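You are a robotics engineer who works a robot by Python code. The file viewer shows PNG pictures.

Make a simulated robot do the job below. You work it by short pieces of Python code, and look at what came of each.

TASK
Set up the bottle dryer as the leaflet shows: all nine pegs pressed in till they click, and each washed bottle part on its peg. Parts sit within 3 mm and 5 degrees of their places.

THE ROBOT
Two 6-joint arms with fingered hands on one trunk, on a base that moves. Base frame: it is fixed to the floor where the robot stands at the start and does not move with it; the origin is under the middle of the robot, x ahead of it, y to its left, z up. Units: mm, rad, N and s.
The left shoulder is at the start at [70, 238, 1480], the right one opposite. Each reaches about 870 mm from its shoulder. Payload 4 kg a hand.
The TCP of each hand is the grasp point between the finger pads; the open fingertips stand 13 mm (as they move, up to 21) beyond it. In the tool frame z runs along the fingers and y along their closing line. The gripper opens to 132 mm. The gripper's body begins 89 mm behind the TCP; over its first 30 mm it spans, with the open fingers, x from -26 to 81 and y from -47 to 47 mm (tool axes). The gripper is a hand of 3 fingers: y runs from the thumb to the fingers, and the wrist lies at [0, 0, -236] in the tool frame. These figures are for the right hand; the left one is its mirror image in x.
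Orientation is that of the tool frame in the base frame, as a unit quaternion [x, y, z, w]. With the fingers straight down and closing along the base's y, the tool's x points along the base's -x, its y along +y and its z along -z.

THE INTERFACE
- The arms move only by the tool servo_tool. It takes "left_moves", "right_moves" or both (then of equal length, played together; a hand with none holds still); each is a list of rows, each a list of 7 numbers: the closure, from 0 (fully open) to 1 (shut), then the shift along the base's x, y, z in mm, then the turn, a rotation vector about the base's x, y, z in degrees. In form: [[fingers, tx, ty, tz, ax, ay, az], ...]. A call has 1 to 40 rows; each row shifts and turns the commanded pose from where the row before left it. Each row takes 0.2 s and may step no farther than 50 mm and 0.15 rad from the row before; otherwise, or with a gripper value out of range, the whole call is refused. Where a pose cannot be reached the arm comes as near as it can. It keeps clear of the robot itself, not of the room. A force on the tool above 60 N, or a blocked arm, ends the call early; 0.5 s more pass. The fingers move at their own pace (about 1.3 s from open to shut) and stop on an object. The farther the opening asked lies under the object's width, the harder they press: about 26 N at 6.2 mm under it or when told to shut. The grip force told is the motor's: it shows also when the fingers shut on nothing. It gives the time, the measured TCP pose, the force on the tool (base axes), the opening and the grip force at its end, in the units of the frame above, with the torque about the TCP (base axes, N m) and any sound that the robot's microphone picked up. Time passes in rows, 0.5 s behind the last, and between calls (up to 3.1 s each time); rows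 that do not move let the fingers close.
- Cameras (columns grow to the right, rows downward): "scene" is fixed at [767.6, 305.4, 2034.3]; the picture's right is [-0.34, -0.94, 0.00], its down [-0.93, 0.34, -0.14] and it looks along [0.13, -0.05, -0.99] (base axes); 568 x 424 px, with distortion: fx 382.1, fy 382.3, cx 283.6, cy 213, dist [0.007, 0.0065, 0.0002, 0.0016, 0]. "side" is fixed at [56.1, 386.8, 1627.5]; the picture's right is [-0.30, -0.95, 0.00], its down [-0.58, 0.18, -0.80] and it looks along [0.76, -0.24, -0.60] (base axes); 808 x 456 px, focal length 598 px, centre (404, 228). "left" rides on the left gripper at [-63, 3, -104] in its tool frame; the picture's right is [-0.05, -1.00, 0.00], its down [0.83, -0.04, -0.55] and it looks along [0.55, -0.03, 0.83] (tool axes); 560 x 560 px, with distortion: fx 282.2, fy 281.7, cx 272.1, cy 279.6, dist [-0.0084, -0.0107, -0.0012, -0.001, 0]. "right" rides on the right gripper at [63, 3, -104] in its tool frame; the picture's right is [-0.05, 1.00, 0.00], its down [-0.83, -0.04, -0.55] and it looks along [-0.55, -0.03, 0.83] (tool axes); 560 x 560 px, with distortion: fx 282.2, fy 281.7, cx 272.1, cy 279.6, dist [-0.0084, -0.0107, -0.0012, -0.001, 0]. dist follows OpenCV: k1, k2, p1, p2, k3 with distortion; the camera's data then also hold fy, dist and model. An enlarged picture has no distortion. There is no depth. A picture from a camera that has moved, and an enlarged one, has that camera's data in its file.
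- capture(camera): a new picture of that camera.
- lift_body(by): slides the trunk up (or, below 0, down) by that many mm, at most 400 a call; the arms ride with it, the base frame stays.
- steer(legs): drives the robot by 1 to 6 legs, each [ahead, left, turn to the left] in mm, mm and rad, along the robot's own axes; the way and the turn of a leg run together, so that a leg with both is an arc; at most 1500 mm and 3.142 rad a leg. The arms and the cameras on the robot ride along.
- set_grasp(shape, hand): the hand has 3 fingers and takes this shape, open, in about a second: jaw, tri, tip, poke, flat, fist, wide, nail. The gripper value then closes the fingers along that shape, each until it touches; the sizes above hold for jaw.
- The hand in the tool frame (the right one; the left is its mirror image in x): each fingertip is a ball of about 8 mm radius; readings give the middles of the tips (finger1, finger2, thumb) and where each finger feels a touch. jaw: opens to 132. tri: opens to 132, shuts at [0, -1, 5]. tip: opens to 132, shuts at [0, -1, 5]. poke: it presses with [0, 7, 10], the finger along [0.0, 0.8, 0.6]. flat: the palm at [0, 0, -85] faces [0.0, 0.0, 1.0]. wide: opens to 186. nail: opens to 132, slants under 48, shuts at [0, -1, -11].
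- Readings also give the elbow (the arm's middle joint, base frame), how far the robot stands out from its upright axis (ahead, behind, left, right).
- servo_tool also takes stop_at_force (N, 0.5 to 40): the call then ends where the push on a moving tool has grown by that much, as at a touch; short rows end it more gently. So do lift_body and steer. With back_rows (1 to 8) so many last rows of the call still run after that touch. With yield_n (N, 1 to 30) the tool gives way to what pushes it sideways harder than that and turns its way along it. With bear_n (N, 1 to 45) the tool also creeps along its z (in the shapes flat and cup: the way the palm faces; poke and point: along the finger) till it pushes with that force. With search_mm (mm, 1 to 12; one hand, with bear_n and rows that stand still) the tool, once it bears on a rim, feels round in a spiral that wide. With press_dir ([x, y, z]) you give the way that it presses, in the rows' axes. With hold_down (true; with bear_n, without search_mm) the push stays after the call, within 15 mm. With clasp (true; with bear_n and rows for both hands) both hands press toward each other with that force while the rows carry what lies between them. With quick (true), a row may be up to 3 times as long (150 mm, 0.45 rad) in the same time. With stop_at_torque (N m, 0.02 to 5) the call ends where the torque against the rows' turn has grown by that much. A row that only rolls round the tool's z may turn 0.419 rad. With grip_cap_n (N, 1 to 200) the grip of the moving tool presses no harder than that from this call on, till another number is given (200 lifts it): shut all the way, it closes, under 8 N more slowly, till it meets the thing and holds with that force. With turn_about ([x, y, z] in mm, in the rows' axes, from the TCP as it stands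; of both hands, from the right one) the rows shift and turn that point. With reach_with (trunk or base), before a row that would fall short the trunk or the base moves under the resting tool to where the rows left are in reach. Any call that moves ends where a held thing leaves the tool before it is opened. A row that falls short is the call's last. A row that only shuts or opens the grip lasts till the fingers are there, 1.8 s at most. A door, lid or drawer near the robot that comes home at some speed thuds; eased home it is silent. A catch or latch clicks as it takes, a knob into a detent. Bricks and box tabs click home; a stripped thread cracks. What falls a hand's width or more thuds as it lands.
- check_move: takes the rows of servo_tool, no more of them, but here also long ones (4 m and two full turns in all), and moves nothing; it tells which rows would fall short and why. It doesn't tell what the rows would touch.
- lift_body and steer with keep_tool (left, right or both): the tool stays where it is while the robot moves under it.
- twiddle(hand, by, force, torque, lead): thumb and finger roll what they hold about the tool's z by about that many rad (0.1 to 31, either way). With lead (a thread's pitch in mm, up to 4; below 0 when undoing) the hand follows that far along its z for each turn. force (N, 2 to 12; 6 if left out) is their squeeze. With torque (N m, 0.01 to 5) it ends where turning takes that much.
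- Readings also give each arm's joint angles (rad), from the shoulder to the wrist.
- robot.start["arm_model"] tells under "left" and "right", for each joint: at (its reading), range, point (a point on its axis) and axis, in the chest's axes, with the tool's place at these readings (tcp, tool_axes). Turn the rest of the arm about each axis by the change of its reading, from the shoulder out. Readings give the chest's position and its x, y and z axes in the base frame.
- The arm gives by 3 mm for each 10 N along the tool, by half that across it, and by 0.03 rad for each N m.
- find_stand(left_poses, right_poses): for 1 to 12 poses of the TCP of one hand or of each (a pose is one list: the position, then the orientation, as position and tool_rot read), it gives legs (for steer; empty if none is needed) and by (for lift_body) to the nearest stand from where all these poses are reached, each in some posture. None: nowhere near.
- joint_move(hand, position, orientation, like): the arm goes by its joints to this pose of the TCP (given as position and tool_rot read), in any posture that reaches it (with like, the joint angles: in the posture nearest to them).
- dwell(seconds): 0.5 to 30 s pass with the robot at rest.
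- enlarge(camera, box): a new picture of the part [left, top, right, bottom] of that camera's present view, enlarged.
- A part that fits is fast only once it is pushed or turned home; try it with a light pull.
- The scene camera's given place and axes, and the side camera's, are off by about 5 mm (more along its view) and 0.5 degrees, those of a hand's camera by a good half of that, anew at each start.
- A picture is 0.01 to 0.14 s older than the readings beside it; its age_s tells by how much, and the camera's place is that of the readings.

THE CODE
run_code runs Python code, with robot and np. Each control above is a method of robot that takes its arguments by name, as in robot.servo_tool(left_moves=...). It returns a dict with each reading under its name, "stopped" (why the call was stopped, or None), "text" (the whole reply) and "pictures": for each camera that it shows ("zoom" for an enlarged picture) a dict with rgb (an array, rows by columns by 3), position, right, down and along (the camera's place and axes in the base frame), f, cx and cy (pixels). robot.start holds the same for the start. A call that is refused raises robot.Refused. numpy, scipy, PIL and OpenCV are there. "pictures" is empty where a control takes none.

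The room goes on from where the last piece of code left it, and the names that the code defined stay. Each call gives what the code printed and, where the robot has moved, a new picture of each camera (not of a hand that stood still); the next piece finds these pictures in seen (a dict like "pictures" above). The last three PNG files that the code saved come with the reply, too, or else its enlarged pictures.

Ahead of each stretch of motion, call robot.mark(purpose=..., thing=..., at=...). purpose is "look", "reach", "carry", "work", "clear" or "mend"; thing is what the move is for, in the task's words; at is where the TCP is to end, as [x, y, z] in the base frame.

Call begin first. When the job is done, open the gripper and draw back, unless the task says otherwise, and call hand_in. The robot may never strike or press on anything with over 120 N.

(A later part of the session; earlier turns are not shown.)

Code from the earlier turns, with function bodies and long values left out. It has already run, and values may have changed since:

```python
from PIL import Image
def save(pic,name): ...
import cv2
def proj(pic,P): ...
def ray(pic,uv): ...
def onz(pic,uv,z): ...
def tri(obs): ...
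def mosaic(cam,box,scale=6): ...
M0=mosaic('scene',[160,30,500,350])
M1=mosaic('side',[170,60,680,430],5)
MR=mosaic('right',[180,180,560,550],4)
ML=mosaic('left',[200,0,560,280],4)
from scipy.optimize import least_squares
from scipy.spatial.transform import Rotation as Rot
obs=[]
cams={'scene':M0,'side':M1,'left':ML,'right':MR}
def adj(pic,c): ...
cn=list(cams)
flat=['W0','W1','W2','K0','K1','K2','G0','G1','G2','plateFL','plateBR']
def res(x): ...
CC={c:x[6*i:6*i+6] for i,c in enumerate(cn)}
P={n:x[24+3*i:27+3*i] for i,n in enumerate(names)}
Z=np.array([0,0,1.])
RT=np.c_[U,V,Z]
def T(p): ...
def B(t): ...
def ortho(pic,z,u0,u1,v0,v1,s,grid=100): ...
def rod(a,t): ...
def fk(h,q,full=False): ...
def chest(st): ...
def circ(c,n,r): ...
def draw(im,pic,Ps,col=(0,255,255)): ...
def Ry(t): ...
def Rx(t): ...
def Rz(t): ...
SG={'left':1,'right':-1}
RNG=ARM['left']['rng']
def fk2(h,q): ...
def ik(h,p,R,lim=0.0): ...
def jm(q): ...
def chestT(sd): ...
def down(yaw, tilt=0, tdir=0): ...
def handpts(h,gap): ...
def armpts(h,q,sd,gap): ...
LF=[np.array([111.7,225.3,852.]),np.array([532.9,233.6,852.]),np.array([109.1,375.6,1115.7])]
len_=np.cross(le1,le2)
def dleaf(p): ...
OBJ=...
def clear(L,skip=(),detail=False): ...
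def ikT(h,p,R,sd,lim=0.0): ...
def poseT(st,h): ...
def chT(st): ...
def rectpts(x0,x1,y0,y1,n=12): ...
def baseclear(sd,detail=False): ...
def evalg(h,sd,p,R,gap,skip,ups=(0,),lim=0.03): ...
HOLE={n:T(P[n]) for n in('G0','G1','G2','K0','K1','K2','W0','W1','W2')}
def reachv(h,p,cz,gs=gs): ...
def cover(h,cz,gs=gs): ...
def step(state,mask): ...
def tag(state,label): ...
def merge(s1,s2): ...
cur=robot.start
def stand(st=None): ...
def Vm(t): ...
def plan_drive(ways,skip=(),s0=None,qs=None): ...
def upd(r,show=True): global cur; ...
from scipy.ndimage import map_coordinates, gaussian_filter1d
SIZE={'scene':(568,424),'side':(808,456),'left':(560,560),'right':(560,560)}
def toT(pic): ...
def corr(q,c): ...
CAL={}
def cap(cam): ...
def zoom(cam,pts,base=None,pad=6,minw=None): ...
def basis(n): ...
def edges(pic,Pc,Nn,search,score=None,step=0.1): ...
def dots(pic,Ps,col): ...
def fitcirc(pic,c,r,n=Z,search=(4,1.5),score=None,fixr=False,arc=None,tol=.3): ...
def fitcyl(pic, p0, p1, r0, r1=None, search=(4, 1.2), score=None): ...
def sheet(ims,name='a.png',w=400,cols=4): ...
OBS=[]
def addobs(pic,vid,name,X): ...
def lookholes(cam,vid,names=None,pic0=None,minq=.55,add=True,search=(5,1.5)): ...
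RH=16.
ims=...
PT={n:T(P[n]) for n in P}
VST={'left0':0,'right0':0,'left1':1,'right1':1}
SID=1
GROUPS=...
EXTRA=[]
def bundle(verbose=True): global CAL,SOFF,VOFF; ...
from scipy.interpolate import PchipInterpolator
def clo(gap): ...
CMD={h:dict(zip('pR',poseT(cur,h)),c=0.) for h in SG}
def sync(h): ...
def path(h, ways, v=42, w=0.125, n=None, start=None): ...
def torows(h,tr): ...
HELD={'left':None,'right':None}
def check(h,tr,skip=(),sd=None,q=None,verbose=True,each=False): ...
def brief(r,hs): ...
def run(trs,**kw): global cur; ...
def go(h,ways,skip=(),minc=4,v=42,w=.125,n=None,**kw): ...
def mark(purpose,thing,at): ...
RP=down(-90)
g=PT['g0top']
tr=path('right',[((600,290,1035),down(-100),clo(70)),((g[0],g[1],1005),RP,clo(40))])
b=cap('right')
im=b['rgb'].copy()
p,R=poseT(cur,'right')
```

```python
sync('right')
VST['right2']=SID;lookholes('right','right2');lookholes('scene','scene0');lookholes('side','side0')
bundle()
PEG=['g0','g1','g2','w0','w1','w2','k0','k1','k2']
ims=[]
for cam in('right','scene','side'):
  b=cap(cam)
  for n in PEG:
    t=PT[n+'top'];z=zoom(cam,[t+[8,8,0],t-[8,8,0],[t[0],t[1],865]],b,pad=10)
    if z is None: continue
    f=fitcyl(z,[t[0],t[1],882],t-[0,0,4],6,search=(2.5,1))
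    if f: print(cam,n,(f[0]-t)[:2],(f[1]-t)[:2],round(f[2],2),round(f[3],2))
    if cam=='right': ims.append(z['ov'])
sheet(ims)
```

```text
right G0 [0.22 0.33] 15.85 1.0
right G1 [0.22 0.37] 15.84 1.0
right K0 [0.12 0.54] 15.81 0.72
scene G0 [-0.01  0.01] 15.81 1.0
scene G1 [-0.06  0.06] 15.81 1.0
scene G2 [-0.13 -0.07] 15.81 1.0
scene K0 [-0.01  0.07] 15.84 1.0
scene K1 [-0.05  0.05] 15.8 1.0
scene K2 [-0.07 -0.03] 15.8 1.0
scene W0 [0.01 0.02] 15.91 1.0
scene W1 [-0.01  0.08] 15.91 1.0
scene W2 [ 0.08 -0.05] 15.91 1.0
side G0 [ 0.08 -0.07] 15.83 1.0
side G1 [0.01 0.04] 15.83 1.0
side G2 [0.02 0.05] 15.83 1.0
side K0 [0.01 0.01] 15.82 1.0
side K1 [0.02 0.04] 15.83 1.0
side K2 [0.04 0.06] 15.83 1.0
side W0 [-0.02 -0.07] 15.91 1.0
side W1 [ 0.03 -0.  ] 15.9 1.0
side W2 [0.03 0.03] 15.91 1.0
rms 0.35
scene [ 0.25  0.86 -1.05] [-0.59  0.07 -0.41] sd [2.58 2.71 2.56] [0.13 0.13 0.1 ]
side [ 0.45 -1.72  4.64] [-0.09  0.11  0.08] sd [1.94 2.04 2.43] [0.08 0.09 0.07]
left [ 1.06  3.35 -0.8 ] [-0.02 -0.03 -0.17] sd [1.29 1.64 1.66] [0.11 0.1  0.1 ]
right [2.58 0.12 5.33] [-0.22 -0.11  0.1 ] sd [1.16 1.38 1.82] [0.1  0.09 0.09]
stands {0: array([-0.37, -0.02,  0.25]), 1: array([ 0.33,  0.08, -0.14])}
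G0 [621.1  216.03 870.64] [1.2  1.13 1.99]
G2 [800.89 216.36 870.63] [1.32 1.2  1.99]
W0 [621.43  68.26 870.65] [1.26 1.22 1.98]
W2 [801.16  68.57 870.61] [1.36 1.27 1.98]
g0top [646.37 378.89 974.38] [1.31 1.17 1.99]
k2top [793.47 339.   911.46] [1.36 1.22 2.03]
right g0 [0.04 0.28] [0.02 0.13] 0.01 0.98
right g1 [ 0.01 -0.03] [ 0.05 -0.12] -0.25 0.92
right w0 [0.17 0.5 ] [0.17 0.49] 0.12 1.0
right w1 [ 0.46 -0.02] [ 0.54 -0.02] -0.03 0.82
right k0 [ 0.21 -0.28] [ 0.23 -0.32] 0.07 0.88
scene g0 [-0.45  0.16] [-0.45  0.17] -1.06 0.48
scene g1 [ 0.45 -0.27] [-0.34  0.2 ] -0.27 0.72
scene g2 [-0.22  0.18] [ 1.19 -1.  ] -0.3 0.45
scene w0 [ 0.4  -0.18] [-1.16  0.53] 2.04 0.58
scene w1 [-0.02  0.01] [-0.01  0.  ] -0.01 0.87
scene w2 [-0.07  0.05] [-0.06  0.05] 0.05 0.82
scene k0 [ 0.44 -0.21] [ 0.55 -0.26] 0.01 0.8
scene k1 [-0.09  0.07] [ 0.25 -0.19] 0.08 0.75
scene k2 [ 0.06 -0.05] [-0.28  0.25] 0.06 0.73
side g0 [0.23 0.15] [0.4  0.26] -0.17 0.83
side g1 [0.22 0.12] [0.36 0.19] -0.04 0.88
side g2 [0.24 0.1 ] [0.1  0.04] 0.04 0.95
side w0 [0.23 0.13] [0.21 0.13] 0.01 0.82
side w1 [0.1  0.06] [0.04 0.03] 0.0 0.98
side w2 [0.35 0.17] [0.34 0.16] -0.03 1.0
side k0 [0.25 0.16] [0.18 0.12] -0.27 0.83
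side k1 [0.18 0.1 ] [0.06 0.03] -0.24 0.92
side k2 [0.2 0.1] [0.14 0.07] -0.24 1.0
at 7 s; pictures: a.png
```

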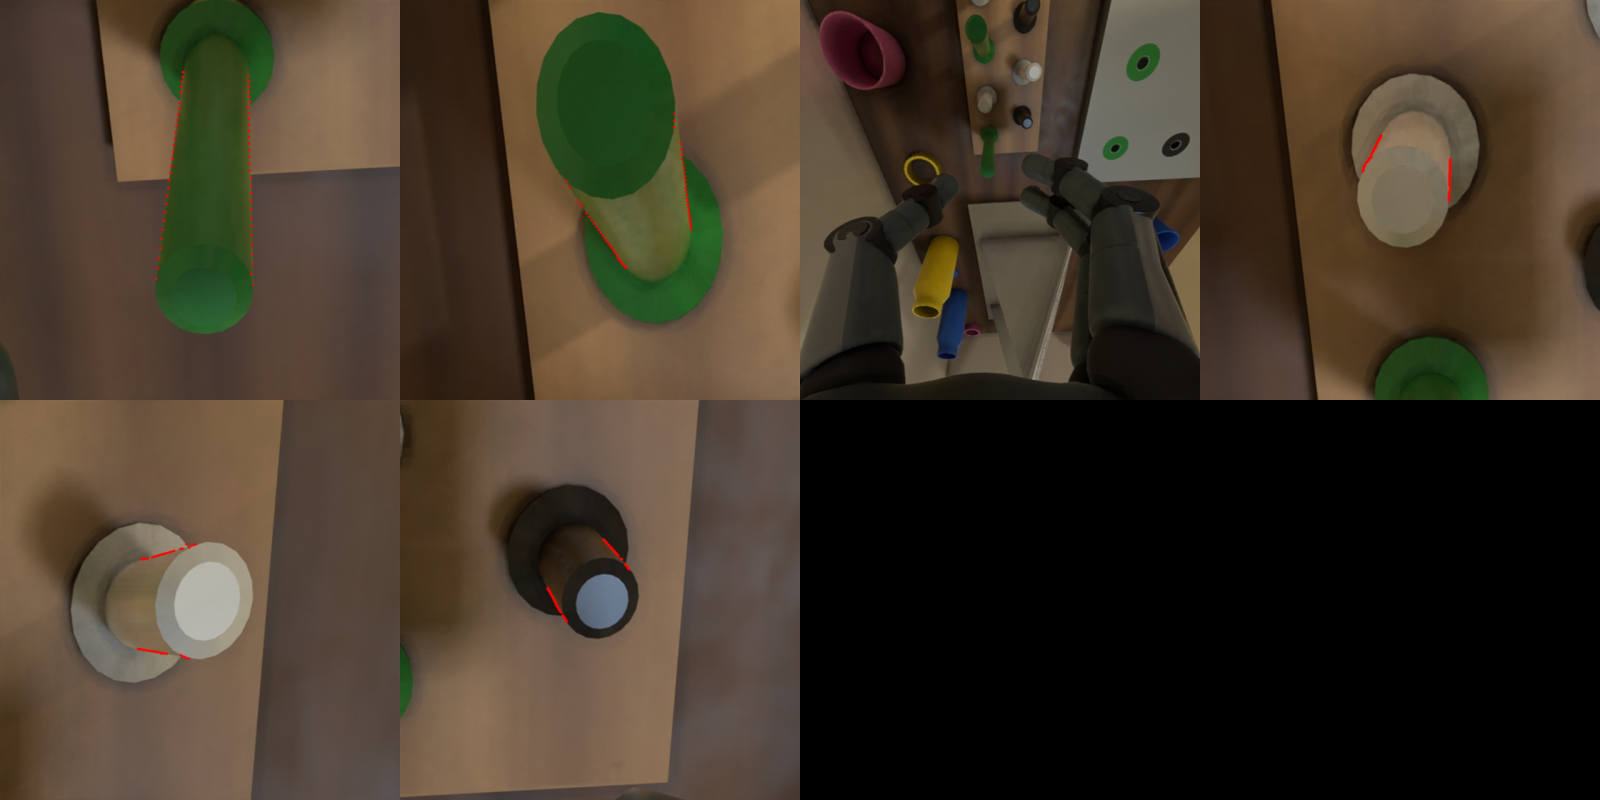

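```python
def tipsT(h,st=None):
    st=st or cur;p,R=poseT(st,h);return np.array(st[h+'_fingertips'])@R.T+p
def drawsph(z,c,r,col=(0,255,255)):
    d=c-z['position'];D=np.linalg.norm(d);draw(z['ov'],z,circ(c-d/D*r*r/D,d,r*np.sqrt(1-r*r/D/D)),col)
ims=[]
for h in SG:
  for t in tipsT(h):
    z=zoom(h,t);z['ov']=(255*(z['ov']/255)**.7).astype(np.uint8);drawsph(z,t,8);ims.append(z['ov'])
sheet(ims,w=520,cols=3)
p,R=poseT(cur,'right');b=cap('right')
for n,uv,x_ in[('thumbDIP',(160,272),11),('thumbPIP',(69,324),12),('f1DIP',(395,227),23),('f1PIP',(480,277),24)]:
    o,d=ray(b,uv);o=(o-p)@R;d=d@R;print(n,o+d*(x_-o[0])/d[0])
for uv in[(253,343),(270,443)]: print(onz(b,uv,854))
```

```text
thumbDIP [ 11.   -34.81 -18.12]
thumbPIP [ 12.   -50.49 -44.23]
f1DIP [ 23.    42.6  -17.41]
f1PIP [ 24.    50.23 -47.94]
[444.78 411.78 854.  ]
[187.84 405.75 854.  ]
at 7 s; pictures: a.png
```

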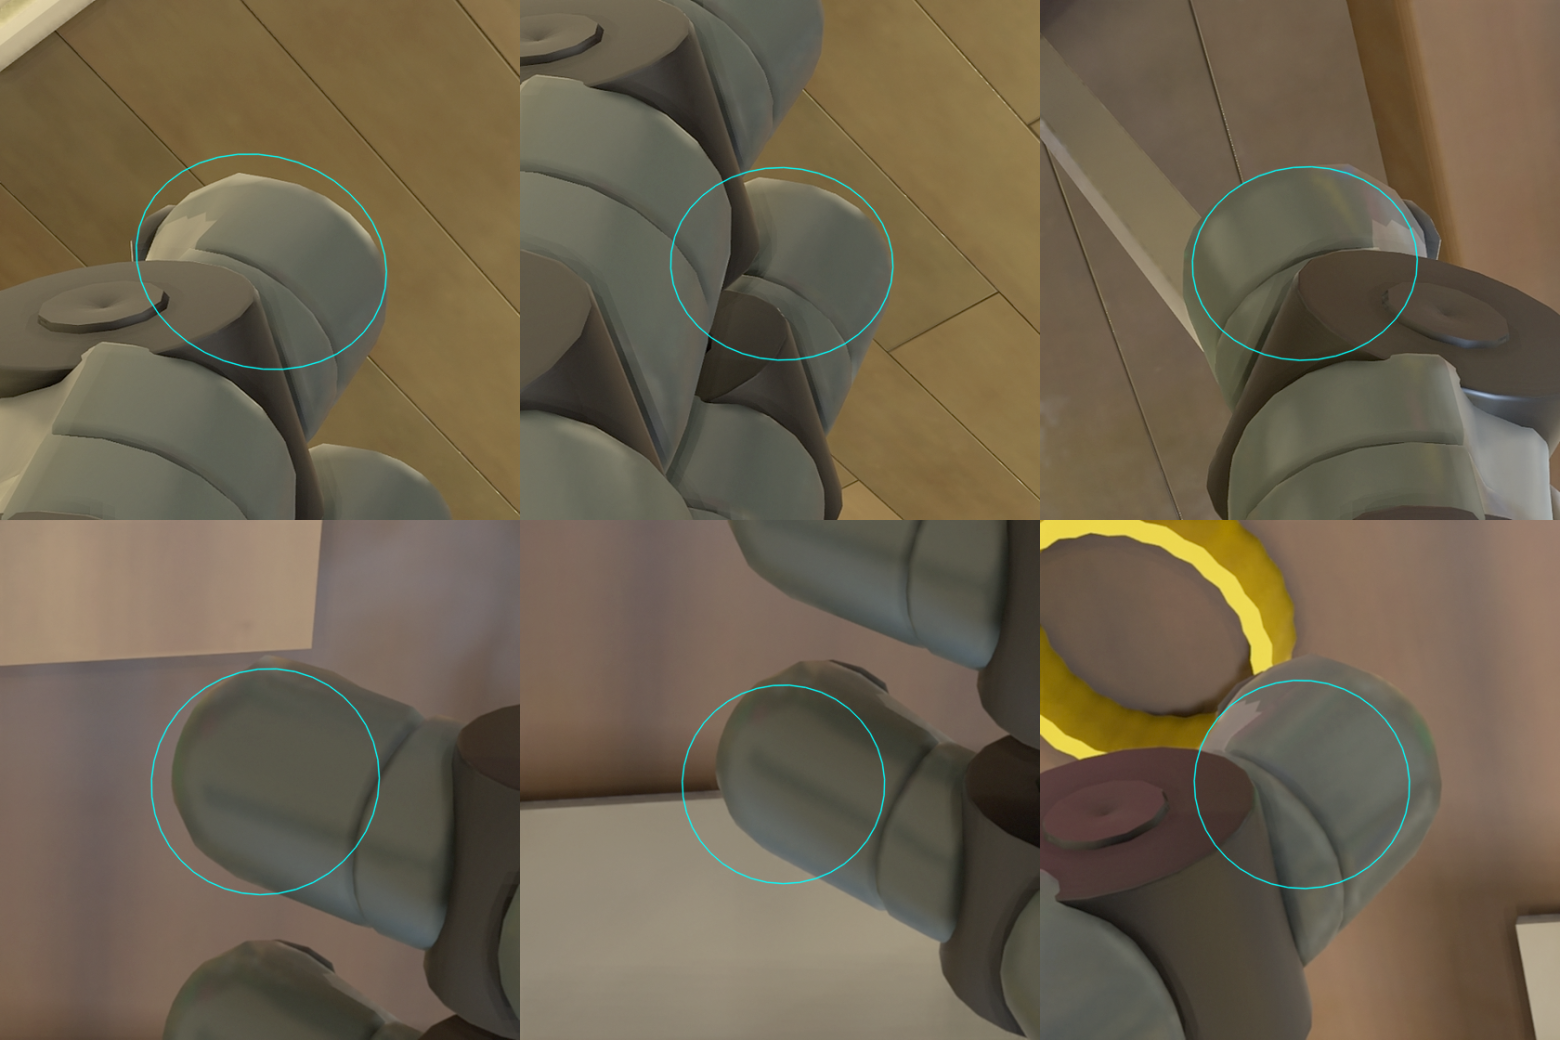

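```python
TIPOBS=[]
for h,sh in(('right',(1.7,-1.05)),('left',(.15,.6))):
    b=cap(h);p,R=poseT(cur,h);X=p+R@[0,0,5];Xs=X+b['right']*sh[0]+b['down']*sh[1]
    d=(Xs-b['position'])@np.c_[b['right'],b['down'],b['along']]
    TIPOBS.append((cn.index(h),(X-b['raw'][0])@b['raw'][1],d[:2]/d[2],.5/125))
def bundle(verbose=True):
    global CAL,SOFF,VOFF
    nm=sorted({o[4] for o in OBS});vs=sorted({o[1] for o in OBS if o[0] in SG});ss=sorted({VST[v] for v in vs})
    ci=np.array([cn.index(o[0]) for o in OBS]);ni=np.array([nm.index(o[4]) for o in OBS]);vi=np.array([vs.index(o[1]) if o[0] in SG else -1 for o in OBS]);si=np.array([ss.index(VST[o[1]]) if o[0] in SG else -1 for o in OBS])
    p0=np.array([o[2] for o in OBS]);R0=np.array([o[3] for o in OBS]);xy=np.array([o[5] for o in OBS])
    sg=np.array([(.0005 if o[0] in SG else .0002)*(1 if o[4] in HOLE else 3)*(3 if o[4][:4] in('tabl','leaf') else 1) for o in OBS])
    a=24;b=a+3*len(nm);c=b+6*len(vs)
    def res(x):
        C=x[:a].reshape(4,6);X=x[a:b].reshape(-1,3);Vw=np.vstack([x[b:c].reshape(-1,6),np.zeros(6)]);S=np.vstack([x[c:].reshape(-1,3),np.zeros(3)])
        Xo=X[ni];s=S[si];Xo=Xo+np.c_[s[:,0]-s[:,2]*(Xo[:,1]-141),s[:,1]+s[:,2]*(Xo[:,0]-711),0*s[:,0]]
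        cc=C[ci]+Vw[vi];d=np.einsum('ni,nij->nj',Xo-p0,R0)-cc[:,:3];d=Rot.from_rotvec(-cc[:,3:]).apply(d)
        r=[((d[:,:2]/d[:,2:]-xy)/sg[:,None]).ravel()]
        r.append((C/(np.array([1,1,.55,.55])[:,None]*[4,4,5,.006,.006,.006])).ravel())
        r.append((Vw[:-1]/[.3,.3,.3,.0012,.0012,.0012]).ravel());r.append((S[:-1]/[.7,.7,.001]).ravel())
        for k,Xc,o,s_ in TIPOBS:
            d=Rot.from_rotvec(-C[k,3:]).apply(Xc-C[k,:3]);r.append((d[:2]/d[2]-o)/s_)
        for g in GROUPS:
            z=np.array([X[nm.index(n),2] for n in g if n in nm]);r.append((z-z.mean())/.15)
        for n,k,v,s_ in EXTRA: r.append([(X[nm.index(n),k]-v)/s_])
        return np.concatenate(r)
    x0=np.r_[np.concatenate([CAL[k] for k in cn]),np.concatenate([PT[n] for n in nm]),np.zeros(6*len(vs)+3*len(ss))]
    so=least_squares(res,x0,loss='soft_l1',f_scale=2,x_scale='jac');x=so.x
    CAL={k:x[6*i:6*i+6] for i,k in enumerate(cn)}
    for i,n in enumerate(nm): PT[n]=x[a+3*i:a+3*i+3]
    for n in HOLE: HOLE[n]=PT[n]
    VOFF={v:x[b+6*i:b+6*i+6] for i,v in enumerate(vs)};SOFF={s:x[c+3*i:c+3*i+3] for i,s in enumerate(ss)}
    sdv=np.sqrt(np.diag(np.linalg.inv(so.jac.T@so.jac)))
    if verbose:
        print('rms',np.sqrt(np.mean(so.fun**2)).round(2))
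        for i,k in enumerate(cn): print(k,CAL[k][:3],np.degrees(CAL[k][3:]),'sd',sdv[6*i:6*i+3],np.degrees(sdv[6*i+3:6*i+6]))
        print('stands',{s:v*[1,1,1000] for s,v in SOFF.items()})
        for n in('G0','G2','W0','W2','g0top','k2top'): i=nm.index(n);print(n,PT[n],sdv[a+3*i:a+3*i+3])
bundle()
def handpts(h,gap):
    s=-SG[h];g=gap/2+8;o=gap/132;L=[]
    chain=np.array([[30,-88,11],[46+16*o,-46,12],[g+15-15*o,-18,10],[g,5,8.5]])
    ch=np.array([chain[i]+(chain[i+1]-chain[i])*t for i in range(3) for t in(0,.33,.66)]+[chain[3]])
    for x_,sy in((12,1),(-12,1),(0,-1)):
        L+=[[x_,sy*y,z,r] for y,z,r in ch]
    L+=[[0,y,z,28] for y in(-20,0,20) for z in(-100,-115)]+[[0,0,-140,36],[0,0,-170,34],[0,0,-200,30]]
    L+=[[s*40,3,-112,10],[s*65,-6,-108,17],[s*65,12,-108,17],[-s*28,0,-120,17]]
    return np.array(L,float)
_dl=dleaf
def dleaf(p):
    d=_dl(p)
    for u0,v0 in((443,413),(195,408)):
        back=(p[:,1]-v0+(p[:,2]-852)*.14);front=-((p-LF[0])@len_)*np.sign(len_[1])
        d=np.minimum(d,np.sqrt(np.maximum(0,np.abs(p[:,0]-u0)-6)**2+np.maximum(0,np.maximum(np.maximum(back,front),p[:,2]-1112))**2))
    return d
for n in PEG: OBJ[n]=(*PT[n+'top'][:2],6,PT[n+'top'][2])
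```

```text
rms 0.37
scene [ 0.16  0.1  -2.03] [-0.57  0.09 -0.44] sd [2.52 2.64 1.94] [0.13 0.13 0.09]
side [ 0.9  -2.66  4.47] [-0.09  0.11  0.06] sd [1.58 1.65 1.61] [0.08 0.09 0.07]
left [ 1.09  2.92 -1.46] [-0.01  0.03 -0.15] sd [0.54 0.55 1.14] [0.11 0.1  0.1 ]
right [1.27 0.98 5.47] [-0.22 -0.05  0.1 ] sd [0.55 0.52 1.06] [0.1  0.09 0.09]
stands {0: array([-0.46, -0.16,  0.2 ]), 1: array([ 0.4 ,  0.26, -0.07])}
G0 [620.65 217.01 870.93] [0.76 0.69 0.99]
G2 [800.57 217.44 870.94] [0.79 0.73 0.99]
W0 [621.04  69.14 870.95] [0.77 0.7  0.98]
W2 [800.87  69.52 870.91] [0.79 0.74 1.  ]
g0top [645.84 380.08 974.69] [0.96 0.82 1.06]
k2top [793.09 340.23 911.74] [0.91 0.81 1.08]
at 7 s; pictures: none, as the robot has not moved
```

```python
g=PT['g0top']
go('right',[((g[0],g[1]+3,985),RP,clo(32)),((g[0],g[1]+3,951),RP,clo(28))],skip=('g0',),v=30)
sync('right')
def grip(h,c=1.,cap_n=None,**kw):
    s=dict(CMD[h]);s['c']=c
    if cap_n: kw['grip_cap_n']=cap_n
    r=run({h:[s]},**kw);print('  tips',r[h+'_fingertips']);return r
print(CMD['right']['p']-g)
```

```text
right 4 rows; clearance (23.4, 'w0', 9, 3) joint margin (0.36, 'j5', 0) max dq 0.08 q end [ 0.4   0.49  0.    1.06  0.45 -1.51 -2.37]
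right t 8.6 p [643.47 383.72 950.  ] err [-2.37  0.64 -1.  ] [-0.16 -0.2  -0.02] F [1.14 0.57 0.3 ] gap 26.1 grip 0.2 stop None
  > right joints allow a turn about the tool's z of: [5.236, -0.524]
[ -2.37   3.64 -24.69]
at 9 s; pictures: scene, right, side
```

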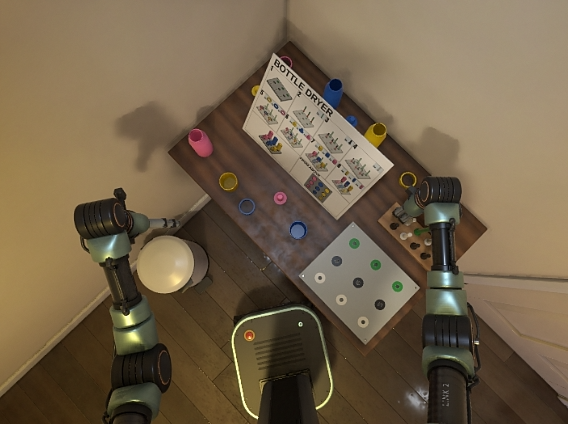

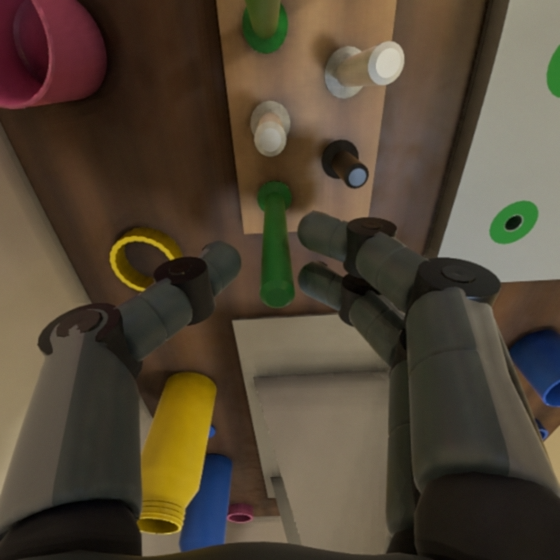

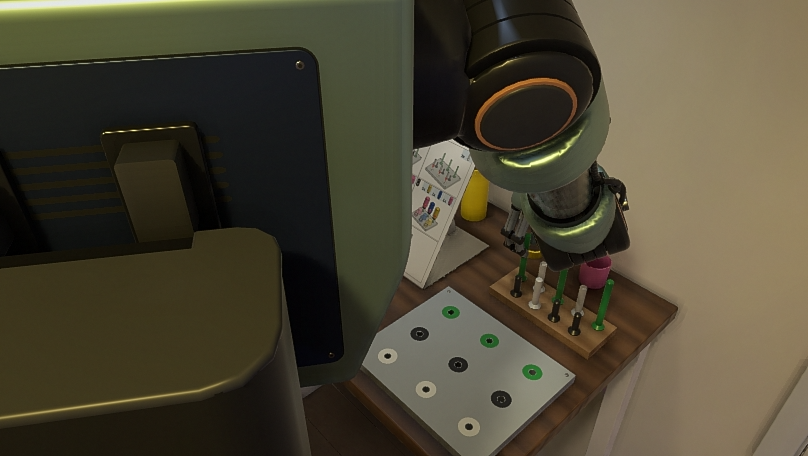

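```python
r=robot.capture(camera='right');print(r.keys(),r['text'])
def handpose(h):
    pic=robot.capture(camera=h)['pictures'][h];q=toT(pic);Rm=np.c_[q['right'],q['down'],q['along']]
    R=Rm@MNT[h][1].T;return q['position']-R@MNT[h][0],R
MNT={}
for h in SG:
    q=toT(robot.start['pictures'][h]);p,R=poseT(robot.start,h);MNT[h]=((q['position']-p)@R,R.T@np.c_[q['right'],q['down'],q['along']]);print(h,MNT[h][0])
print(handpose('right')[0],poseT(cur,'right')[0])
o=[o for o in OBS if o[1]=='right2'][0];R=o[3]@MNT['right'][1].T;print('view2 pose',o[2]-R@MNT['right'][0])
```

```text
dict_keys(['stopped', 'text', 'taken', 'pictures']) taken
left [ -63.29    5.03 -102.03]
right [  62.8    3.7 -103.5]
[642.7  383.65 949.56] [643.47 383.72 950.  ]
view2 pose [ 651.28  377.74 1007.19]
at 9 s; pictures: none, as the robot has not moved
```

```python
print(cur['chest position'],cur['robot x, y, heading'])
go('right',[((g[0],g[1]+3,950),RP,clo(20))],skip=('g0',),n=1)
print(cur['chest position'])
```

```text
[360.1, 454.5, 1479.9] [358.3, 460.9, -0.134]
right 1 rows; clearance (21.2, 'w0', 9, 0) joint margin (0.5, 'j5', 0) max dq 0.01 q end [ 0.4   0.49  0.    1.06  0.45 -1.51 -2.37]
right t 9.2 p [648.25 383.83 948.1 ] err [ 2.41  0.75 -1.9 ] [-0.14 -0.09 -0.02] F [ 0.5  -0.12  0.3 ] gap 19.6 grip 0.1 stop None
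  > right joints allow a turn about the tool's z of: [5.236, -0.524]
[359.9, 454.4, 1479.9]
at 9 s; pictures: scene, right, side
```

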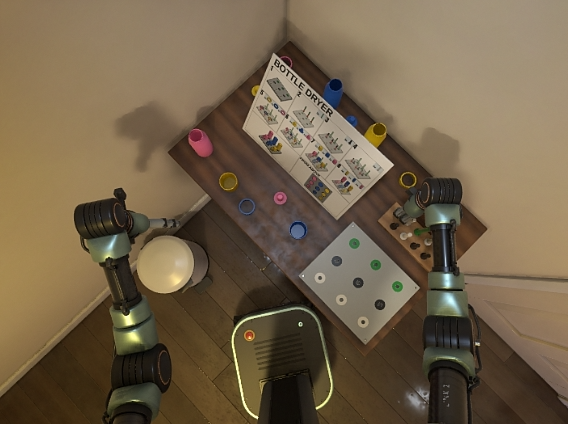

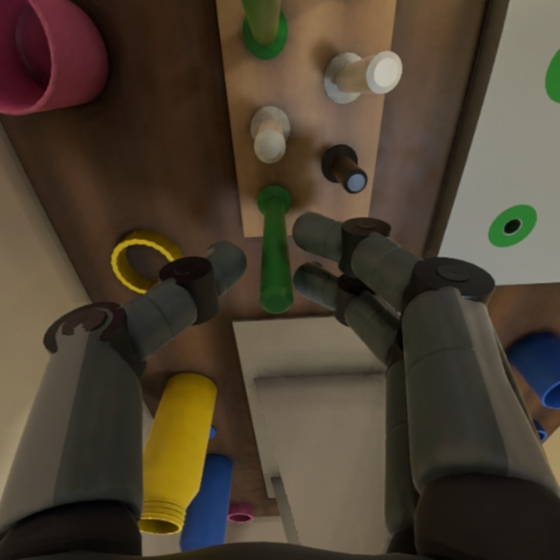

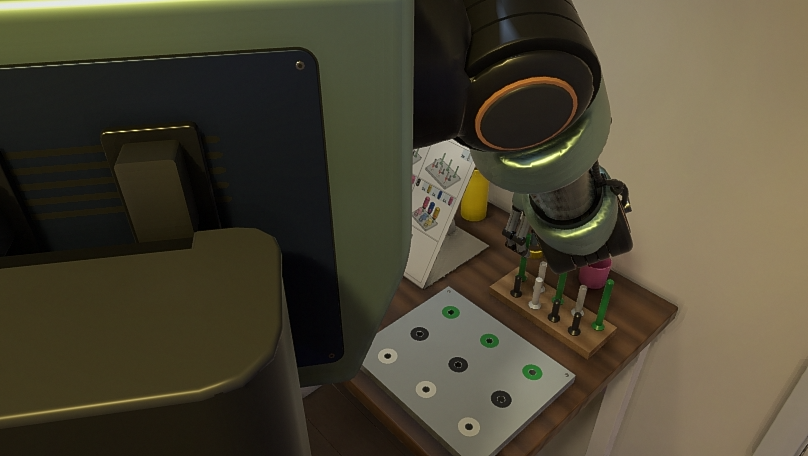

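```python
PEGPOS={n:PT[n+'top'].copy() for n in PEG}  # tops of pegs standing in known places
FREE=list(HOLE)
def locate(h,verbose=True,pegs=None,holes=None):
    b=cap(h);rs=[]
    for n in (FREE if holes is None else holes):
        z=zoom(h,circ(HOLE[n],Z,21),b)
        if z is None: continue
        f=fitcirc(z,HOLE[n],RH,search=(5,1.5))
        if f is None or f[2]<.5 or abs(f[1]-15.85)>.5: continue
        d=f[0]-z['position'];a1,a2,_=basis(d);rs+=[(n,HOLE[n],a1,z['position']),(n,HOLE[n],a2,z['position'])]
    for n in (PEGPOS if pegs is None else pegs):
        t=PEGPOS[n];lo=np.array([t[0],t[1],882.]);z=zoom(h,[t,lo],b,pad=25)
        if z is None or np.hypot(*(t-b['position'])[:2])>260: continue
        f=fitcyl(z,lo,t-[0,0,4],6,search=(4,1))
        if f is None or f[3]<.65 or abs(f[2])>.3 or np.linalg.norm((f[0]-f[1])[:2])>.8: continue
        m=(f[0]+f[1])/2;nn=np.cross(f[1]-f[0],m-z['position']);nn/=np.linalg.norm(nn);rs.append((n,(lo+t-[0,0,4])/2,nn,z['position']))
    c0=b['position']
    def res(x):
        Rm=Rot.from_rotvec(x[3:]).as_matrix()
        return np.r_[[(X-c-x[:3])@(Rm@nn)/.15 for n,X,nn,c in rs],x[:3]/1.2,x[3:]/.002]
    so=least_squares(res,np.zeros(6),loss='soft_l1',x_scale=[1,1,1,.003,.003,.003]);x=so.x;Rm=Rot.from_rotvec(x[3:]).as_matrix()
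    p,R=tcpof(b,h);p2=c0+x[:3]+Rm@(p-c0);R2=Rm@R
    if verbose: print('locate',sorted({r[0] for r in rs}),'read',p,'seen',p2,'rot',np.degrees(x[3:]),'rms',np.sqrt(np.mean(so.fun**2)).round(2))
    return p2,R2
NOM={}
for h,s in(('left',-1),('right',1)):
    NOM[h]=MNT[h]
def tcpof(b,h):
    R=b['raw'][1]@NOM[h][1].T;return b['raw'][0]-R@NOM[h][0],R
for h in SG:
  for st_ in(robot.start,cur):
    if h in st_['pictures']:
        q=toT(st_['pictures'][h]);p,R=poseT(st_,h);print(h,(q['position']-p)@R,(R.T@np.c_[q['right'],q['down'],q['along']]).T.ravel()*100)
locate('right')
```

```text
left [ -63.29    5.03 -102.03] [ -5.42 -99.85  -0.07  83.09  -4.47 -55.46  55.38  -3.06  83.21]
right [  62.8    3.7 -103.5] [ -5.15  99.87  -0.09 -83.05  -4.34 -55.53 -55.47  -2.78  83.16]
locate ['G0', 'g0', 'k0', 'w1'] read [646.45 384.64 948.65] seen [646.92 383.29 950.03] rot [-0.02  0.01  0.03] rms 0.64
at 9 s; pictures: 226_zoom.png, 227_zoom.png, 228_zoom.png
```

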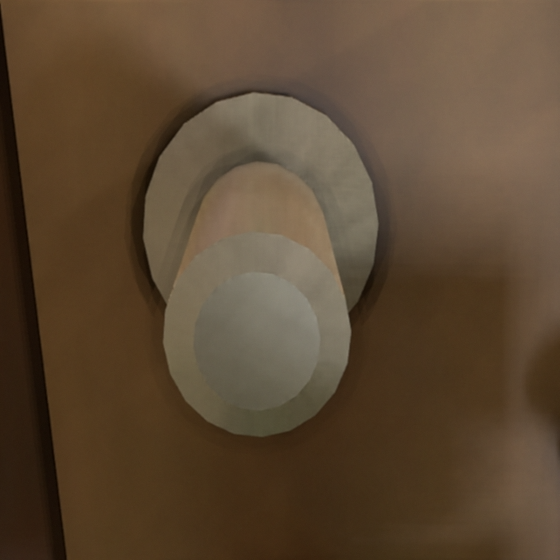

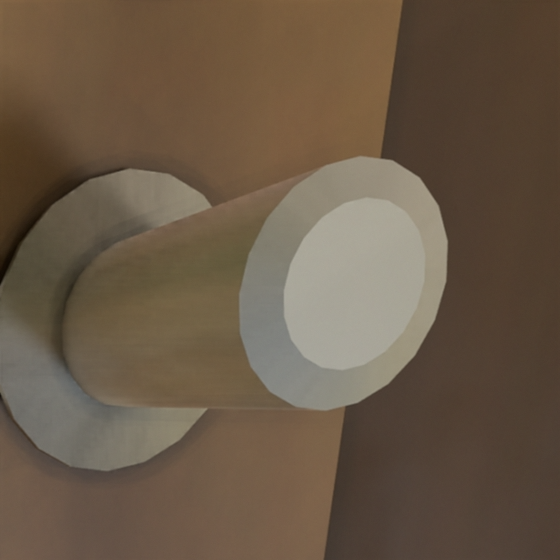

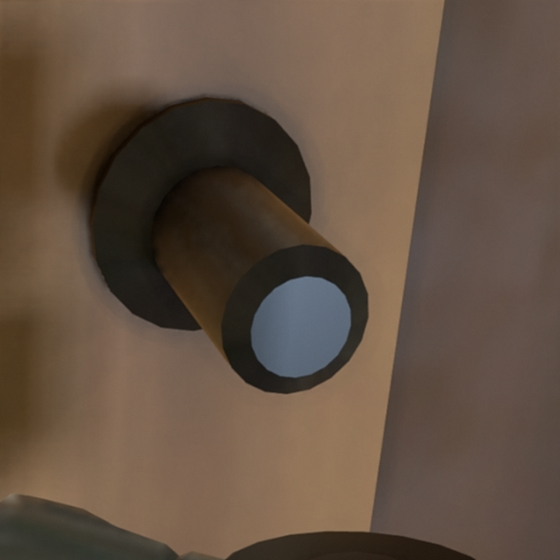

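```python
Rr=MNT['right'][1];Rl=MNT['left'][1];Mx=np.diag([-1,1,1.])
Rl2=Mx@Rl@np.diag([-1,1,1.]);Ra=Rot.from_matrix([Rr,Rl2]).mean().as_matrix()
NOM={'right':(np.array([63,3,-104.]),Ra),'left':(np.array([-63,3,-104.]),Mx@Ra@np.diag([-1,1,1.]))}
TIPOBS=[(k,(np.array([0,0,5.])-NOM[cn[k]][0])@NOM[cn[k]][1],o,s_) for k,Xc,o,s_ in TIPOBS]
import inspect
VS=[.7,.7,.7,.0015,.0015,.0015]
def bundle(verbose=True):
    global CAL,SOFF,VOFF
    nm=sorted({o[4] for o in OBS});vs=sorted({o[1] for o in OBS if o[0] in SG})
    ci=np.array([cn.index(o[0]) for o in OBS]);ni=np.array([nm.index(o[4]) for o in OBS]);vi=np.array([vs.index(o[1]) if o[0] in SG else -1 for o in OBS])
    p0=np.array([o[2] for o in OBS]);R0=np.array([o[3] for o in OBS]);xy=np.array([o[5] for o in OBS])
    sg=np.array([(.0005 if o[0] in SG else .0002)*(1 if o[4] in HOLE else 3)*(3 if o[4][:4] in('tabl','leaf') else 1) for o in OBS])
    a=24;b=a+3*len(nm)
    def res(x):
        C=x[:a].reshape(4,6);X=x[a:b].reshape(-1,3);Vw=np.vstack([x[b:].reshape(-1,6),np.zeros(6)])
        cc=C[ci]+Vw[vi];d=np.einsum('ni,nij->nj',X[ni]-p0,R0)-cc[:,:3];d=Rot.from_rotvec(-cc[:,3:]).apply(d)
        r=[((d[:,:2]/d[:,2:]-xy)/sg[:,None]).ravel()]
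        r.append((C/(np.array([1,1,.55,.55])[:,None]*[4,4,5,.006,.006,.006])).ravel());r.append((Vw[:-1]/VS).ravel())
        for k,Xc,o,s_ in TIPOBS:
            d=Rot.from_rotvec(-C[k,3:]).apply(Xc-C[k,:3]);r.append((d[:2]/d[2]-o)/s_)
        for g in GROUPS:
            z=np.array([X[nm.index(n),2] for n in g if n in nm]);r.append((z-z.mean())/.15)
        for n,k,v,s_ in EXTRA: r.append([(X[nm.index(n),k]-v)/s_])
        return np.concatenate(r)
    x0=np.r_[np.concatenate([CAL[k] for k in cn]),np.concatenate([PT[n] for n in nm]),np.zeros(6*len(vs))]
    so=least_squares(res,x0,loss='soft_l1',f_scale=2,x_scale='jac');x=so.x
    CAL={k:x[6*i:6*i+6] for i,k in enumerate(cn)}
    for i,n in enumerate(nm): PT[n]=x[a+3*i:a+3*i+3]
    for n in HOLE: HOLE[n]=PT[n]
    VOFF={v:x[b+6*i:b+6*i+6] for i,v in enumerate(vs)}
    sdv=np.sqrt(np.diag(np.linalg.inv(so.jac.T@so.jac)))
    if verbose:
        print('rms',np.sqrt(np.mean(so.fun**2)).round(2))
        for i,k in enumerate(cn): print(k,CAL[k][:3],np.degrees(CAL[k][3:]),'sd',sdv[6*i:6*i+3],np.degrees(sdv[6*i+3:6*i+6]))
        for n in('G0','G2','W0','W2','g0top','k2top'): i=nm.index(n);print(n,PT[n],sdv[a+3*i:a+3*i+3])
bundle()
PEGPOS={n:PT[n+'top'].copy() for n in PEG}
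p,R=locate('right');print(p-PEGPOS['g0'])
Image.fromarray(cap('right')['rgb']).save('a.png')
```

```text
rms 0.38
scene [-0.38  0.06 -0.23] [-0.56  0.08 -0.41] sd [2.53 2.63 2.07] [0.13 0.13 0.09]
side [-0.09 -1.58  5.92] [-0.1   0.12  0.08] sd [1.5  1.68 1.74] [0.08 0.09 0.06]
left [ 0.09  0.85 -0.17] [-0.02  0.01 -0.12] sd [0.56 0.56 1.24] [0.11 0.1  0.1 ]
right [1.95 0.33 7.24] [-0.23 -0.1   0.13] sd [0.51 0.51 1.26] [0.11 0.1  0.1 ]
G0 [619.84 216.74 869.03] [0.69 0.59 1.18]
G2 [799.75 217.09 869.04] [0.72 0.65 1.18]
W0 [620.14  68.87 869.04] [0.68 0.62 1.17]
W2 [799.99  69.17 869.01] [0.72 0.66 1.19]
g0top [645.14 379.75 972.85] [0.9  0.74 1.21]
k2top [792.34 339.83 909.9 ] [0.84 0.74 1.24]
locate ['G0', 'g0', 'k0', 'w1'] read [646.2  383.77 948.18] seen [646.47 382.66 949.49] rot [-0.02  0.01  0.05] rms 0.62
[  1.33   2.91 -23.36]
at 9 s; pictures: a.png
```

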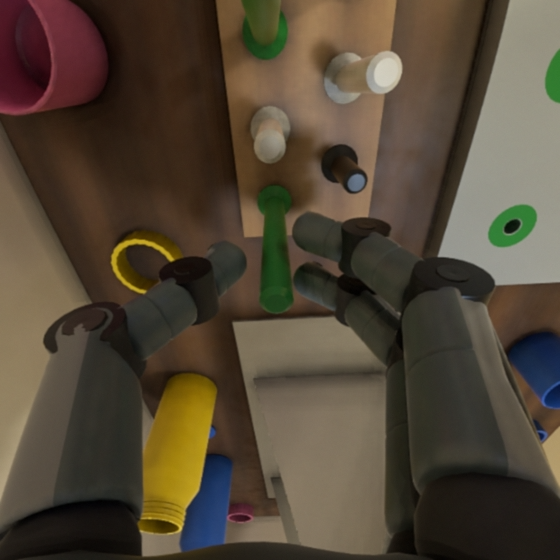

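```python
def reset(h,p,R): CMD[h]['p']=np.array(p);CMD[h]['R']=R
reset('right',p,R)
g=PEGPOS['g0']
r=run({'right':[dict(p=np.array([g[0],g[1]+3,p[2]]),R=RP,c=clo(16)),dict(p=np.array([g[0],g[1]+3,p[2]]),R=RP,c=1.)]},grip_cap_n=20)
print(r['text'])
z=zoom('right',[g,[g[0],g[1],869]],pad=50);save(z,'a.png')
```

```text
right t 10.9 p [646.23 383.99 950.1 ] err [1.09 1.24 0.61] [0.19 0.31 0.1 ] F [-0.5   0.34  0.2 ] gap 0.3 grip 17.7 stop None
  > right_touch: [-, -, [-0.5, 1.2, 1.4]]
  > right joints allow a turn about the tool's z of: [5.236, -0.524]
time: 10.9
left_position: [960.4, 599.9, 1085.3]
left_tool_rot: [0.067, 0.998, 0.0, 0.0]
left_ft_force: [0.5, 0.5, 0.6]
left_moment: [0.0, 0.01, -0.02]
left_finger_gap: 132.2
left_finger_force: 0.0
left_shape: jaw
left_fingertips: [[-11.7, 74.3, 5.3], [11.8, 73.8, 4.6], [0.0, -75.4, 3.7]]
left_joint angles: [0.592, -0.038, 0.0, 1.368, -0.033, -1.96, 1.58]
left_elbow: [658.9, 643.5, 1233.7]
right_position: [798.9, -82.7, 950.1]
right_tool_rot: [-0.215, 0.977, -0.001, 0.003]
right_ft_force: [0.6, -0.1, 0.2]
right_moment: [-0.01, 0.01, 0.03]
right_finger_gap: 0.3
right_finger_force: 17.7
right_shape: jaw
right_fingertips: [[12.1, 0.3, 0.7], [-11.6, 3.5, 2.1], [0.0, -1.4, 0.5]]
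right_touch: [-, -, [-0.5, 1.2, 1.4]]
right_joint angles: [0.375, 0.501, 0.0, 1.094, 0.466, -1.513, -2.358]
right_elbow: [505.5, 42.6, 1230.0]
right joints allow a turn about the tool's z of: [5.236, -0.524]
trunk travel left (down, up): [-926.0, 14.0]
robot x, y, heading: [358.3, 460.9, -0.134]
stands out: [668.0, 271.0, 304.0, 527.0]
chest position: [360.3, 454.4, 1479.9]
chest axes: [[0.9913, -0.1316, -0.003], [0.1316, 0.9913, 0.0008], [0.0028, -0.0012, 1.0]]
at 11 s; pictures: scene, right, side, a.png
```

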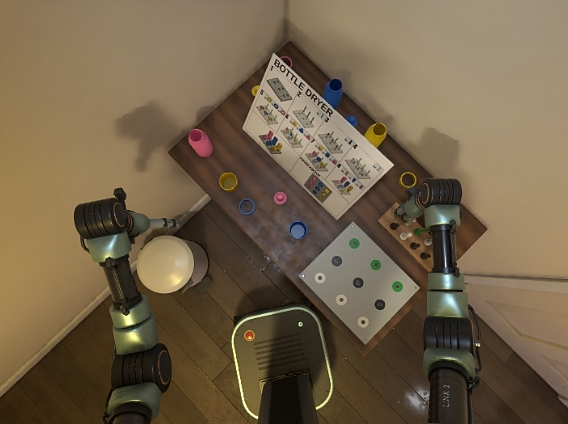

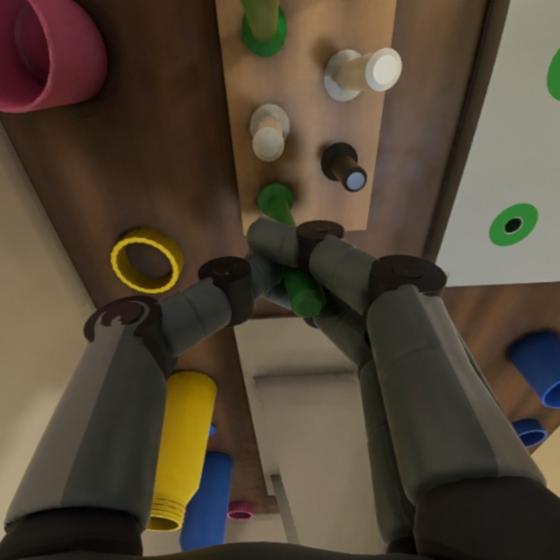

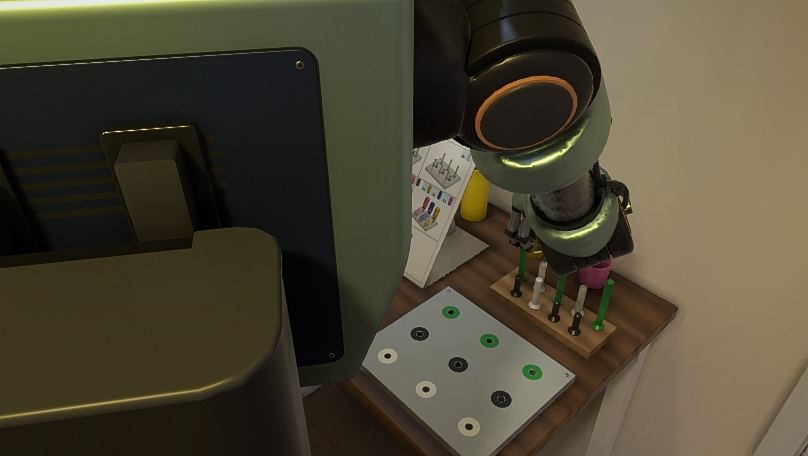

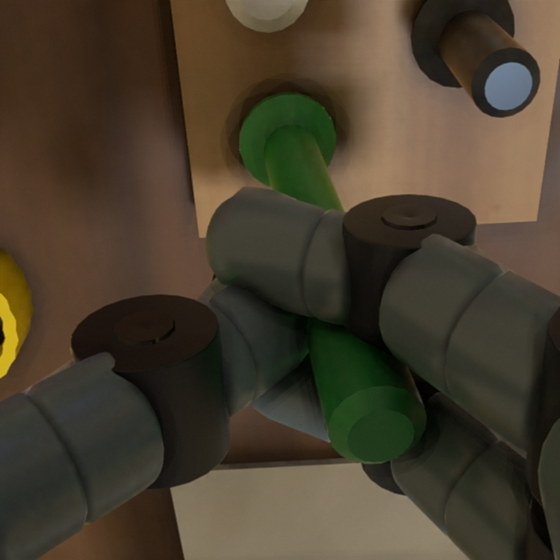

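```python
mark('mend','green peg',(g[0],g[1]+3,950))
r=upd(robot.set_grasp(shape='tri',hand='right'),False);CMD['right']['c']=0.;brief(r,['right']);print(r['right_fingertips'])
z=zoom('right',[g,[g[0],g[1],869]],pad=30);f=fitcyl(z,[g[0],g[1],882],g-[0,0,4],6,search=(10,4,1));print(f[0]-g,f[1]-g,f[2:4]);Image.fromarray(z['ov']).save('a.png')
```

```text
right t 11.8 p [646.33 383.72 950.2 ] err [1.19 0.97 0.71] [0.07 0.34 0.1 ] F [0.33 0.73 0.3 ] gap 122.6 grip 0.1 stop None
[[11.6, 71.0, 7.0], [-11.6, 70.6, 6.5], [-0.3, -70.3, 5.7]]
[  0.11   2.15 -90.85] [ 0.57  9.83 -4.  ] (np.float64(-0.041706362192815906), np.float64(0.9833333333333333))
at 12 s; pictures: scene, right, side, a.png
```

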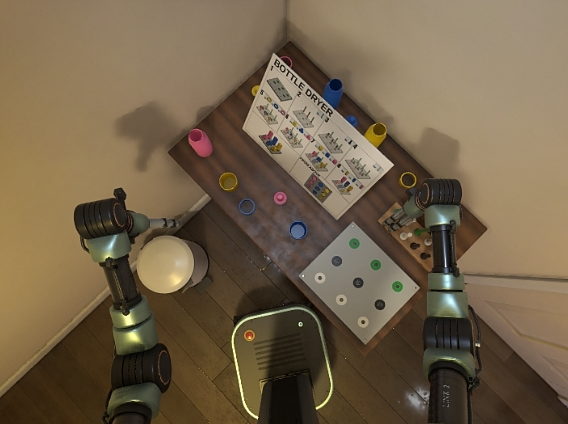

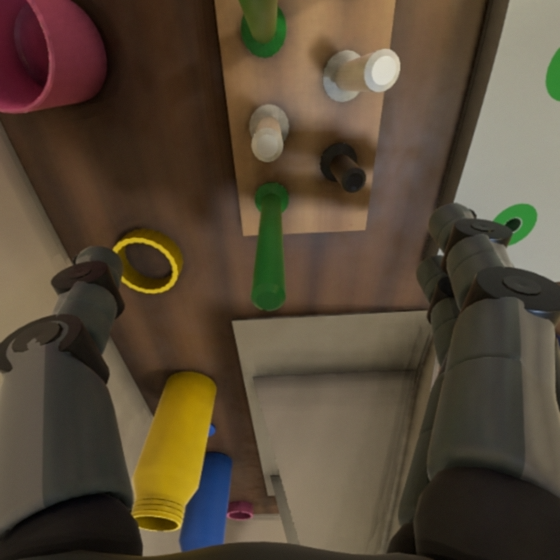

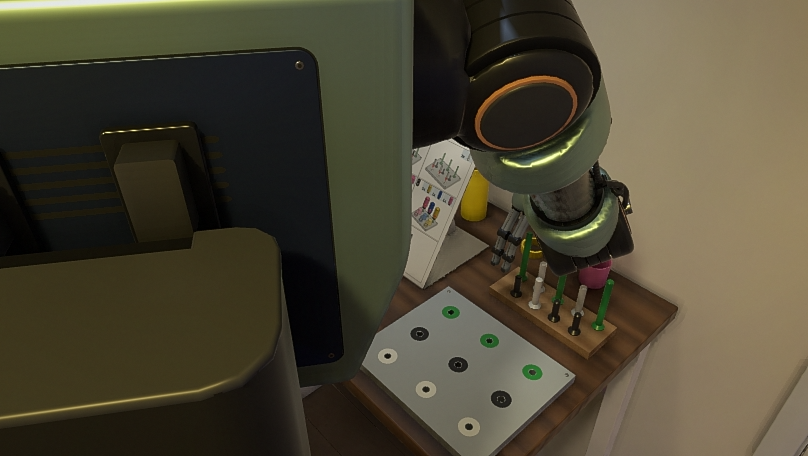

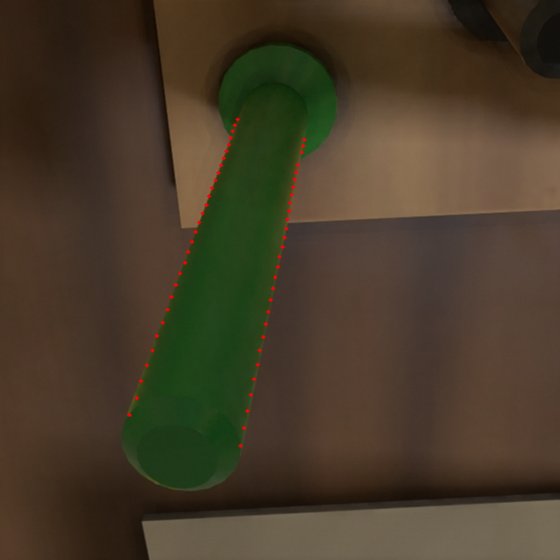

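```python
r=grip('right',clo(28))
z=zoom('right',[g,[g[0],g[1],869]],pad=30);f=fitcyl(z,[g[0],g[1],882],g-[0,0,4],6,search=(10,4,1));print(f[0]-g,f[1]-g,f[2:4]);Image.fromarray(z['ov']).save('a.png')
p,R=locate('right',pegs=['k0','w1','w0','g1']);print(p-g)
```

```text
right t 15.6 p [646.33 383.72 950.2 ] err [1.19 0.97 0.71] [0.07 0.34 0.1 ] F [-0.03 -0.31 -0.3 ] gap 29.5 grip 0.0 stop None
  > right joints allow a turn about the tool's z of: [5.236, -0.524]
  tips [[12.3, 21.6, 4.8], [-12.7, 21.0, 4.9], [0.7, -23.2, 3.3]]
[  0.02   0.28 -90.85] [ 0.01  0.21 -4.  ] (np.float64(-0.02724615636334101), np.float64(1.0))
locate ['G0'] read [645.89 381.51 949.07] seen [646.02 381.2  949.25] rot [-0.01 -0.    0.01] rms 0.12
[  0.88   1.45 -23.6 ]
at 16 s; pictures: scene, right, side, a.png
```

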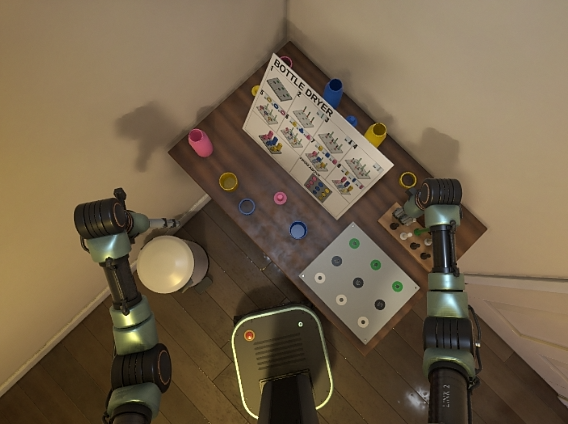

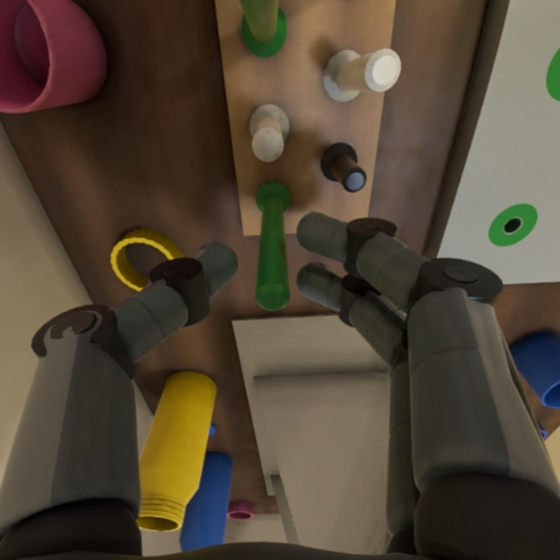

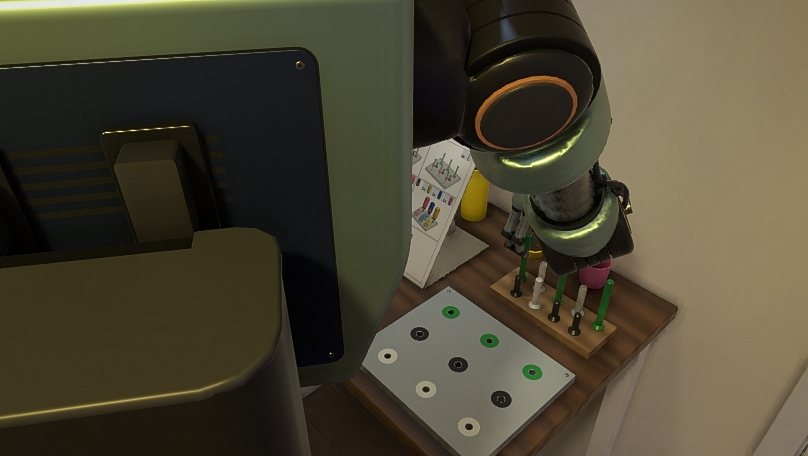

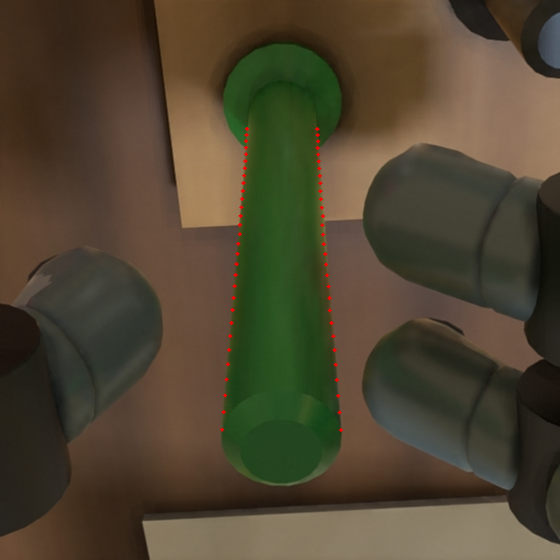

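```python
mark('reach','green peg',(g[0],g[1]+3,950))
s=dict(CMD['right'])
r=run({'right':[dict(s,c=clo(x_)) for x_ in(16,9,5,2,2)]},grip_cap_n=12);print(r['right_fingertips'])
z=zoom('right',[g,[g[0],g[1],869]],pad=50);save(z,'a.png')
```

```text
right t 18.7 p [646.24 383.76 950.2 ] err [1.1  1.02 0.71] [0.07 0.34 0.1 ] F [-0.27  0.13 -0.4 ] gap 4.0 grip 8.6 stop None
  > right_touch: [[5.2, 6.1, 2.9], [-6.4, 6.9, 5.0], [-0.7, -0.1, 2.5]]
  > right joints allow a turn about the tool's z of: [5.236, -0.524]
[[12.0, 6.3, 2.3], [-11.7, 10.3, 4.8], [0.3, -6.8, 1.3]]
at 19 s; pictures: scene, right, side, a.png
```

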